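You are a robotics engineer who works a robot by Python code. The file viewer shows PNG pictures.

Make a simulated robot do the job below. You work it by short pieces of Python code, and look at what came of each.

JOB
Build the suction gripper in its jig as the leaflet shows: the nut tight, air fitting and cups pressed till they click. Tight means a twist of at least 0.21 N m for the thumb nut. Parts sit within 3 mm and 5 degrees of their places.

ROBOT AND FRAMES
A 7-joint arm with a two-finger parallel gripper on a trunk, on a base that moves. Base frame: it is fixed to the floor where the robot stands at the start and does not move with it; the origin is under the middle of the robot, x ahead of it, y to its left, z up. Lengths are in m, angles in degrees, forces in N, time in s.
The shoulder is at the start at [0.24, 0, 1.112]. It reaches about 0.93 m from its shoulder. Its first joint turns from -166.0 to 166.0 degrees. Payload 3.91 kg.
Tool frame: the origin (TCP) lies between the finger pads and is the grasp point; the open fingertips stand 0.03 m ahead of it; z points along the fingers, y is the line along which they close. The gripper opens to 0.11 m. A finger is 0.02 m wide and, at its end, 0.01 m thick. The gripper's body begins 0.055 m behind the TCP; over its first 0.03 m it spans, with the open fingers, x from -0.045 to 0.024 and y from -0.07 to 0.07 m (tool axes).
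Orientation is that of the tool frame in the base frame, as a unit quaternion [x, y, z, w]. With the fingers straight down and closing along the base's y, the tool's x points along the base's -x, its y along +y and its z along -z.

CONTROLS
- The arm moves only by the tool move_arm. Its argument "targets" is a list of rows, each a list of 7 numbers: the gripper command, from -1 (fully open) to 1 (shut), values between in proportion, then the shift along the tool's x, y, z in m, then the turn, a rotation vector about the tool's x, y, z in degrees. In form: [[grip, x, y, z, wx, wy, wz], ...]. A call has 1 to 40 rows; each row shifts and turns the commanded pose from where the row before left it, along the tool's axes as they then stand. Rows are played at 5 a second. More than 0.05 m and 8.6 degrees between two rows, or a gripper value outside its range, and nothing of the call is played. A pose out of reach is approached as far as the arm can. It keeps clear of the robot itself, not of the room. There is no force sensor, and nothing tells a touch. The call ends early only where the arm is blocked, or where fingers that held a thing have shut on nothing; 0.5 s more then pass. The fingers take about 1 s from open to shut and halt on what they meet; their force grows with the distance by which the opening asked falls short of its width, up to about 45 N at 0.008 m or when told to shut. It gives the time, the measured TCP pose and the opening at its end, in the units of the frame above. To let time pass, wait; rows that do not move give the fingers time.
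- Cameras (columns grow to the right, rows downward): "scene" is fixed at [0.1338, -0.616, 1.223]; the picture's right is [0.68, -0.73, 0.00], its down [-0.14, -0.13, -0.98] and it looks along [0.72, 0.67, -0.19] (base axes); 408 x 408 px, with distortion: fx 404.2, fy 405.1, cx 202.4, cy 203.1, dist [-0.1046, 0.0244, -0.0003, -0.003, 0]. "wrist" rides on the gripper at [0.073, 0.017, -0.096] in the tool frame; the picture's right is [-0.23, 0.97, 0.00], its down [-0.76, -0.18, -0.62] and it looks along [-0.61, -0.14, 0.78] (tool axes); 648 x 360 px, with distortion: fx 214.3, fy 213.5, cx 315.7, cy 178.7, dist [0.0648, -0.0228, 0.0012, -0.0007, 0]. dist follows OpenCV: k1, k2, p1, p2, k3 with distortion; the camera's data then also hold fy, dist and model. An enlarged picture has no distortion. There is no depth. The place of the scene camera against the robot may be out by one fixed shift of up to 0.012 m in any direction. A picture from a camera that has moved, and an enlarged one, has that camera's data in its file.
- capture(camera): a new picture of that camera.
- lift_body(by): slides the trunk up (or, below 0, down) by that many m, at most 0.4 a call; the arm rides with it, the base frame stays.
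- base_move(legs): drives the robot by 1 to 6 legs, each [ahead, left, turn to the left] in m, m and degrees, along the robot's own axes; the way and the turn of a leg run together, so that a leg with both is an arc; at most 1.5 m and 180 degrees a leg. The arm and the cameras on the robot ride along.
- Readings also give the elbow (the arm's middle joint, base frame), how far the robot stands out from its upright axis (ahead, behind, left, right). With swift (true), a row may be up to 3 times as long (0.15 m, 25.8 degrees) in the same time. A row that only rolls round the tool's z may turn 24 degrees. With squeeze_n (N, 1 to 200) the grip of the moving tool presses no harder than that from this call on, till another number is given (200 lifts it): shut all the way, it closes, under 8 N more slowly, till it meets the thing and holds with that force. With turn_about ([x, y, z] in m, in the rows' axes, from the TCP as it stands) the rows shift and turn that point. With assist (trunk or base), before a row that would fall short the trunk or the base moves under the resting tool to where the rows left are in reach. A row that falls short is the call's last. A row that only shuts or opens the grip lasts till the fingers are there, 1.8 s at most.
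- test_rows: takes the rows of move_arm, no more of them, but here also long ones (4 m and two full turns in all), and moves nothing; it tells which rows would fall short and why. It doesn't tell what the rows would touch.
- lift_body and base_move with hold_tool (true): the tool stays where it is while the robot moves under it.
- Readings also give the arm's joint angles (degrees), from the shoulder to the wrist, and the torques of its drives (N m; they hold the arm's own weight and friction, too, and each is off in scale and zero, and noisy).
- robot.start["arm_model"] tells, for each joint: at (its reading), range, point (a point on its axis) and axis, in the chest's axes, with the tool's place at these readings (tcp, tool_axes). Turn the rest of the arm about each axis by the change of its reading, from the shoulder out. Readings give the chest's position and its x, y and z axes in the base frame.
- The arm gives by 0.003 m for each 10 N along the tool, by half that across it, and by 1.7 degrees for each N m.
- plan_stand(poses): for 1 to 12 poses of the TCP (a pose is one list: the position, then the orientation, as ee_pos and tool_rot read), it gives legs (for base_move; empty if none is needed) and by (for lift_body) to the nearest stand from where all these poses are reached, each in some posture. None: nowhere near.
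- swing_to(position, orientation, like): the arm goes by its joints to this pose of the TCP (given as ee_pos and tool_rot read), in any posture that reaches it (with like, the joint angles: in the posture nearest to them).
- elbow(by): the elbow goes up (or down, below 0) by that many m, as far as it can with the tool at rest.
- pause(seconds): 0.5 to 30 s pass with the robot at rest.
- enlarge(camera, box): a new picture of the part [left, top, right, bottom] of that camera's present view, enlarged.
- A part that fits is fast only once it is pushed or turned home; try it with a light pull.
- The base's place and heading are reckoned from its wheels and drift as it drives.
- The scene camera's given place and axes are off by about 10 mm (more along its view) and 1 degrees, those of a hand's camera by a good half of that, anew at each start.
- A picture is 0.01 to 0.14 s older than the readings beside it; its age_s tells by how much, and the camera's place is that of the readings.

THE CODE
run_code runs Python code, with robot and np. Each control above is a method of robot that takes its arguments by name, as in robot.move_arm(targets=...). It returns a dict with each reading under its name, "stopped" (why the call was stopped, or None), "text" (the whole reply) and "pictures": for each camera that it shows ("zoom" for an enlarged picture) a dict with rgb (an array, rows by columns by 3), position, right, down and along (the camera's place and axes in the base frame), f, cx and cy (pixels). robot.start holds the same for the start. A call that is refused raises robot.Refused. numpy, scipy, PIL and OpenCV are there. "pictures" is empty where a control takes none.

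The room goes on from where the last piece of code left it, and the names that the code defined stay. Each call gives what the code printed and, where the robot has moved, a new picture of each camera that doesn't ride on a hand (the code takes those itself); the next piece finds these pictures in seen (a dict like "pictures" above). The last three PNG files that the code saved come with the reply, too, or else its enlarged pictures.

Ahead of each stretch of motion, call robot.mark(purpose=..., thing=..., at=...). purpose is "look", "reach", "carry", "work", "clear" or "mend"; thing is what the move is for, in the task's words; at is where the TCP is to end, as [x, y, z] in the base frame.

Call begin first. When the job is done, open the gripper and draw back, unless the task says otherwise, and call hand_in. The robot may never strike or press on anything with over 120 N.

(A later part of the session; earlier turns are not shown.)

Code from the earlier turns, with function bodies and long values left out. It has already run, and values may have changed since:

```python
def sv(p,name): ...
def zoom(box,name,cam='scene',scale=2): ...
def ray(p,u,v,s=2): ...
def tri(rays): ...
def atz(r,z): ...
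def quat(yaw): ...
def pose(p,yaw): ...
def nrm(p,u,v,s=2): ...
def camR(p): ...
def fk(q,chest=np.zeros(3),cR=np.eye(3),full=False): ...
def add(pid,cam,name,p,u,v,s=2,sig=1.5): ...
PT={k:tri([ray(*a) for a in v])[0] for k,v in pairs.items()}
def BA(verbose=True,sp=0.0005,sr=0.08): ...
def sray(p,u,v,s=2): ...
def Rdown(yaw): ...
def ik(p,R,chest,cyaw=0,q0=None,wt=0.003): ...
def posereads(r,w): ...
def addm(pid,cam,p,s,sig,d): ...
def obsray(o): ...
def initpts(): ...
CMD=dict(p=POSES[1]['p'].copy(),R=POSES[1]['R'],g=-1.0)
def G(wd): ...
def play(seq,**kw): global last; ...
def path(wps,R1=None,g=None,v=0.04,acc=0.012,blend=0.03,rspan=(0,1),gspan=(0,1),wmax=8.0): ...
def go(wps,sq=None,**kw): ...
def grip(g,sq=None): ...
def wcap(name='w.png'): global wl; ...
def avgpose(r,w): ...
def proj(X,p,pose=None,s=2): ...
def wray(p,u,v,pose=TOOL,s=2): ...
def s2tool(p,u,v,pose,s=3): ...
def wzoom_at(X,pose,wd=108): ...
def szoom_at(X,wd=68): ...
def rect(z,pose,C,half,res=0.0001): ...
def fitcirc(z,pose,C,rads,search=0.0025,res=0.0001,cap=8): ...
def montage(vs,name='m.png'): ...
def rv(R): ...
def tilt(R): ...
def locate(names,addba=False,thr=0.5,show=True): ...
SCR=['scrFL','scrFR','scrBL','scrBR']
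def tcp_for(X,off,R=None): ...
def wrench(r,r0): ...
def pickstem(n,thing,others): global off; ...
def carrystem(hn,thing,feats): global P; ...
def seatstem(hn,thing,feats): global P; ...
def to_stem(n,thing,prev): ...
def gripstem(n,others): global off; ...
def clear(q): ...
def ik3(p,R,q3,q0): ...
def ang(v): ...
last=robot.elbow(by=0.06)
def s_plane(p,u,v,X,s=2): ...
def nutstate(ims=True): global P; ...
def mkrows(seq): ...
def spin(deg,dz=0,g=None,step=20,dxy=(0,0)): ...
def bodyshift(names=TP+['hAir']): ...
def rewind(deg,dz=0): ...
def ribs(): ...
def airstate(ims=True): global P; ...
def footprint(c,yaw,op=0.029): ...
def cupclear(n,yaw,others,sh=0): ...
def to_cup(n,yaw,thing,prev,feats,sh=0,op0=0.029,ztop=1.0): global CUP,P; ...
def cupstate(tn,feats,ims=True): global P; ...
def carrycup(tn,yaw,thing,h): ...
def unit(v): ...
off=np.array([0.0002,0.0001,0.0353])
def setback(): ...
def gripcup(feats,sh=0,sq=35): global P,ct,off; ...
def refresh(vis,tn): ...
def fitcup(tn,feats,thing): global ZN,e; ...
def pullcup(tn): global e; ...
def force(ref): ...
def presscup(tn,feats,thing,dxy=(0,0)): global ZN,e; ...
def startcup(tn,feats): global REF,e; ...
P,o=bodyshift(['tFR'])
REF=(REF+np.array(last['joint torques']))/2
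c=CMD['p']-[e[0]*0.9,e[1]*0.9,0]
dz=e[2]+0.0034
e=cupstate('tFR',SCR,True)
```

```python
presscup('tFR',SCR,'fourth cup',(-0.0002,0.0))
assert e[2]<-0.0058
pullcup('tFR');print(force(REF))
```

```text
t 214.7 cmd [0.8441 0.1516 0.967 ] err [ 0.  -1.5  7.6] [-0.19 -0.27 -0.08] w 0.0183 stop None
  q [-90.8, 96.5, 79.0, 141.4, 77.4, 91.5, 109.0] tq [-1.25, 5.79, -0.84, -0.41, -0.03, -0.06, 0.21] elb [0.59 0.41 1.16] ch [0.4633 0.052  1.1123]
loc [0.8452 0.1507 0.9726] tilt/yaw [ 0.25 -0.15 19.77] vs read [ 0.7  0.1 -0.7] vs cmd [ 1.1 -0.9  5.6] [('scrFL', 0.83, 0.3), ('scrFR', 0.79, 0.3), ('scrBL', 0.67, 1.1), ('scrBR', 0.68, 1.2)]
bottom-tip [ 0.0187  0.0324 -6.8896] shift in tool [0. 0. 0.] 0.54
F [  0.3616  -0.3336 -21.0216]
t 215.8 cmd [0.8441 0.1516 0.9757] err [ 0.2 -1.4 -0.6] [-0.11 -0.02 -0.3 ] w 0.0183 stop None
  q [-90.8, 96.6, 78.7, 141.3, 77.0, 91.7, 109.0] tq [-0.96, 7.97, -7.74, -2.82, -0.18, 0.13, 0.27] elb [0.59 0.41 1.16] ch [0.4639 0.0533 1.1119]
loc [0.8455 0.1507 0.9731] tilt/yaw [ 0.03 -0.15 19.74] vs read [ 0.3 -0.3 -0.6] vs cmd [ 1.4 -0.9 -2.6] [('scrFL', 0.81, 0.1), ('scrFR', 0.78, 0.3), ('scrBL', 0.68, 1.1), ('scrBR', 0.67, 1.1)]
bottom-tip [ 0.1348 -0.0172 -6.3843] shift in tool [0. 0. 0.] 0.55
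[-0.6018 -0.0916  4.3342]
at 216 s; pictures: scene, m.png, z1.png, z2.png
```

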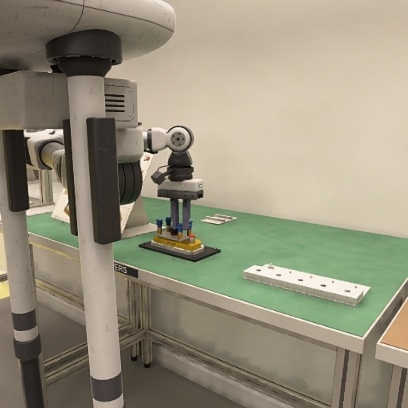

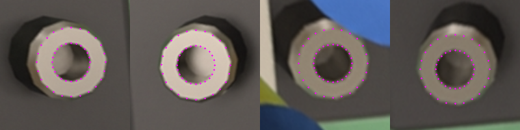

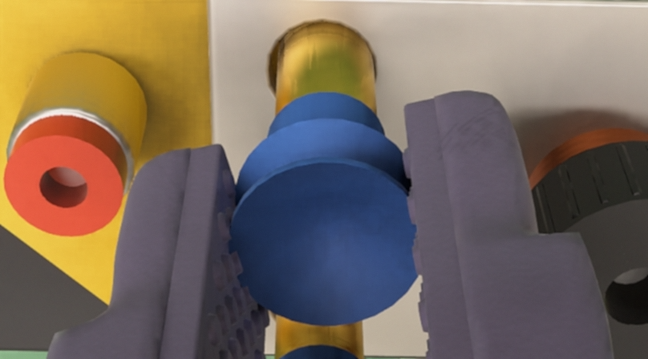

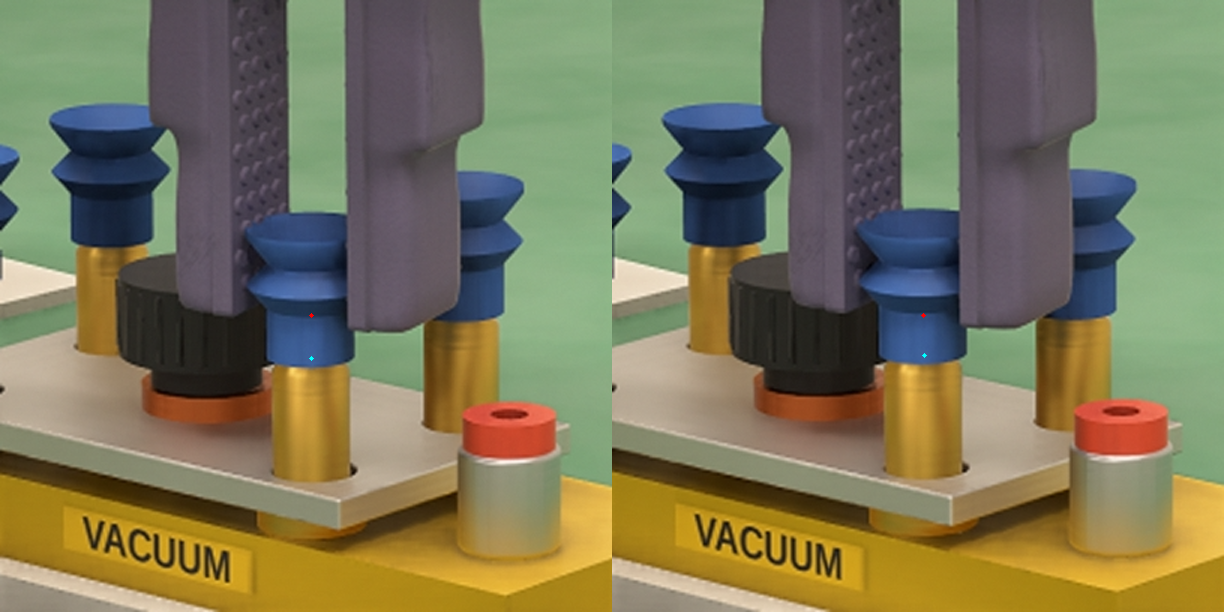

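```python
c=CMD['p'];play([(c-[0,0,d],CMD['R'],1) for d in (0.0012,0.0021)])
robot.mark(purpose='clear',thing='suction gripper',at=[0.87,0.03,1.11])
grip(G(0.028));c=CMD['p']
seq=path([[c[0],c[1],1.06],[0.87,0.03,1.11]],g=-1,gspan=(0.25,0.7),acc=0.01,blend=0.04)
print(robot.test_rows(targets=mkrows(seq))['text']);play(seq)
zf=zoom([143,200,211,268],'z2.png',scale=3);wcap();
```

```text
t 216.3 cmd [0.8441 0.1516 0.9736] err [ 0.2 -1.6  1. ] [-0.11 -0.02 -0.19] w 0.0183 stop None
  q [-90.8, 96.5, 78.8, 141.3, 77.1, 91.6, 109.0] tq [-1.24, 7.38, -6.87, -2.51, 0.1, -0.08, 0.2] elb [0.59 0.41 1.16] ch [0.4637 0.0532 1.1121]
t 217.1 cmd [0.8441 0.1516 0.9736] err [ 0.2 -1.5  1.2] [-0.11 -0.02 -0.19] w 0.0281 stop None
  q [-90.8, 96.5, 78.8, 141.3, 77.1, 91.6, 109.0] tq [-1.18, 8.23, -6.48, -2.22, -0.08, 0.05, 0.22] elb [0.59 0.41 1.16] ch [0.4636 0.0532 1.1121]
every row is in reach
t 219.3 cmd [0.87 0.03 1.11] err [ 0.9 -0.5 -0.1] [ 0.15 -0.21 -0.19] w 0.1098 stop None
  q [-68.6, 111.0, 61.7, 130.1, 55.9, 96.2, 91.6] tq [-1.66, 6.99, -6.26, -4.57, -0.06, 0.0, 0.24] elb [0.71 0.35 1.26] ch [0.4646 0.053  1.1125]
at 219 s; pictures: scene, z2.png, w.png
```

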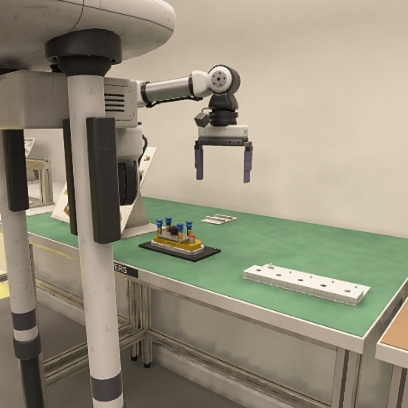

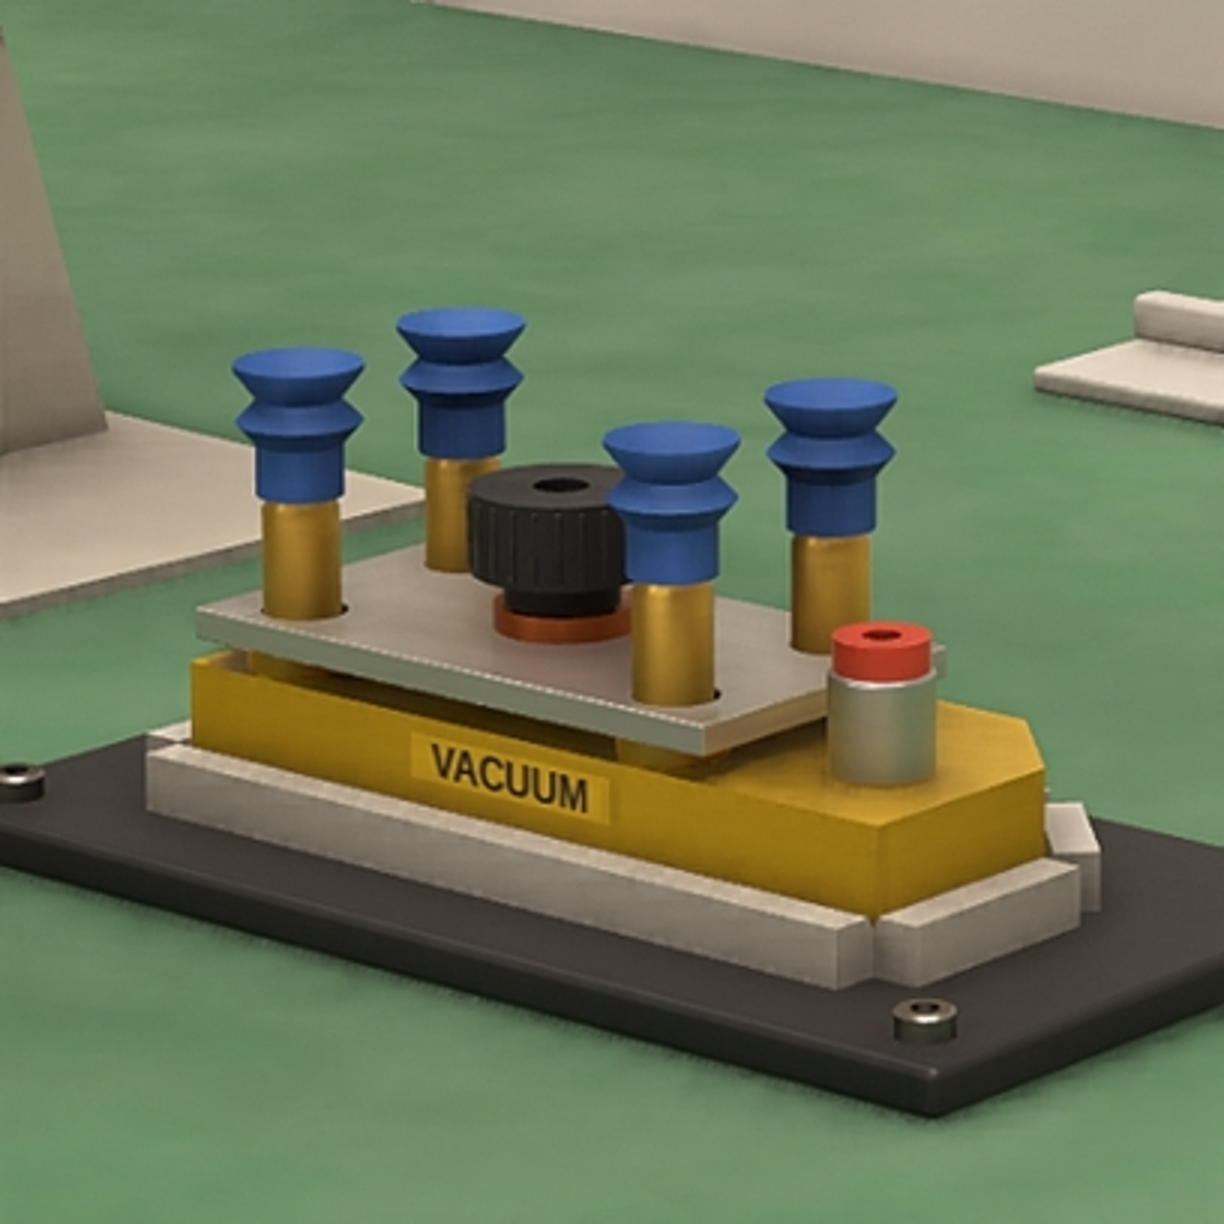

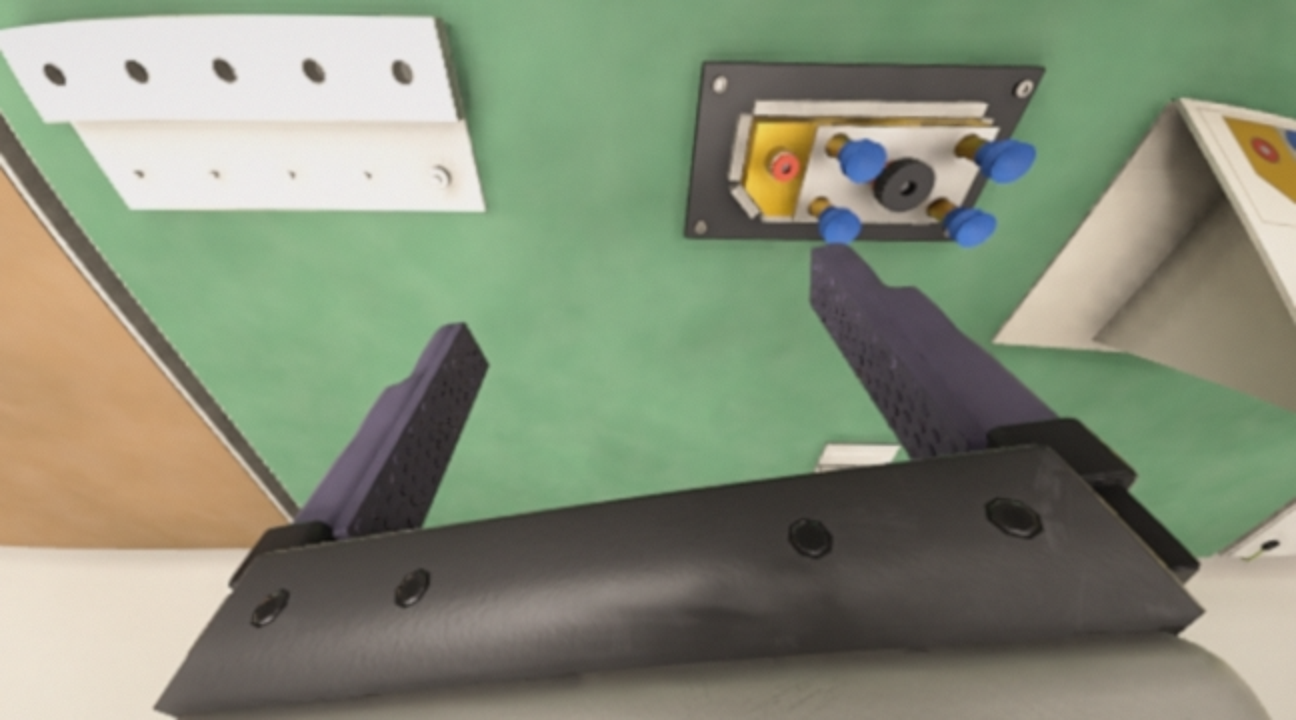

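Request:
hand_in()

```text
Handed in.
```

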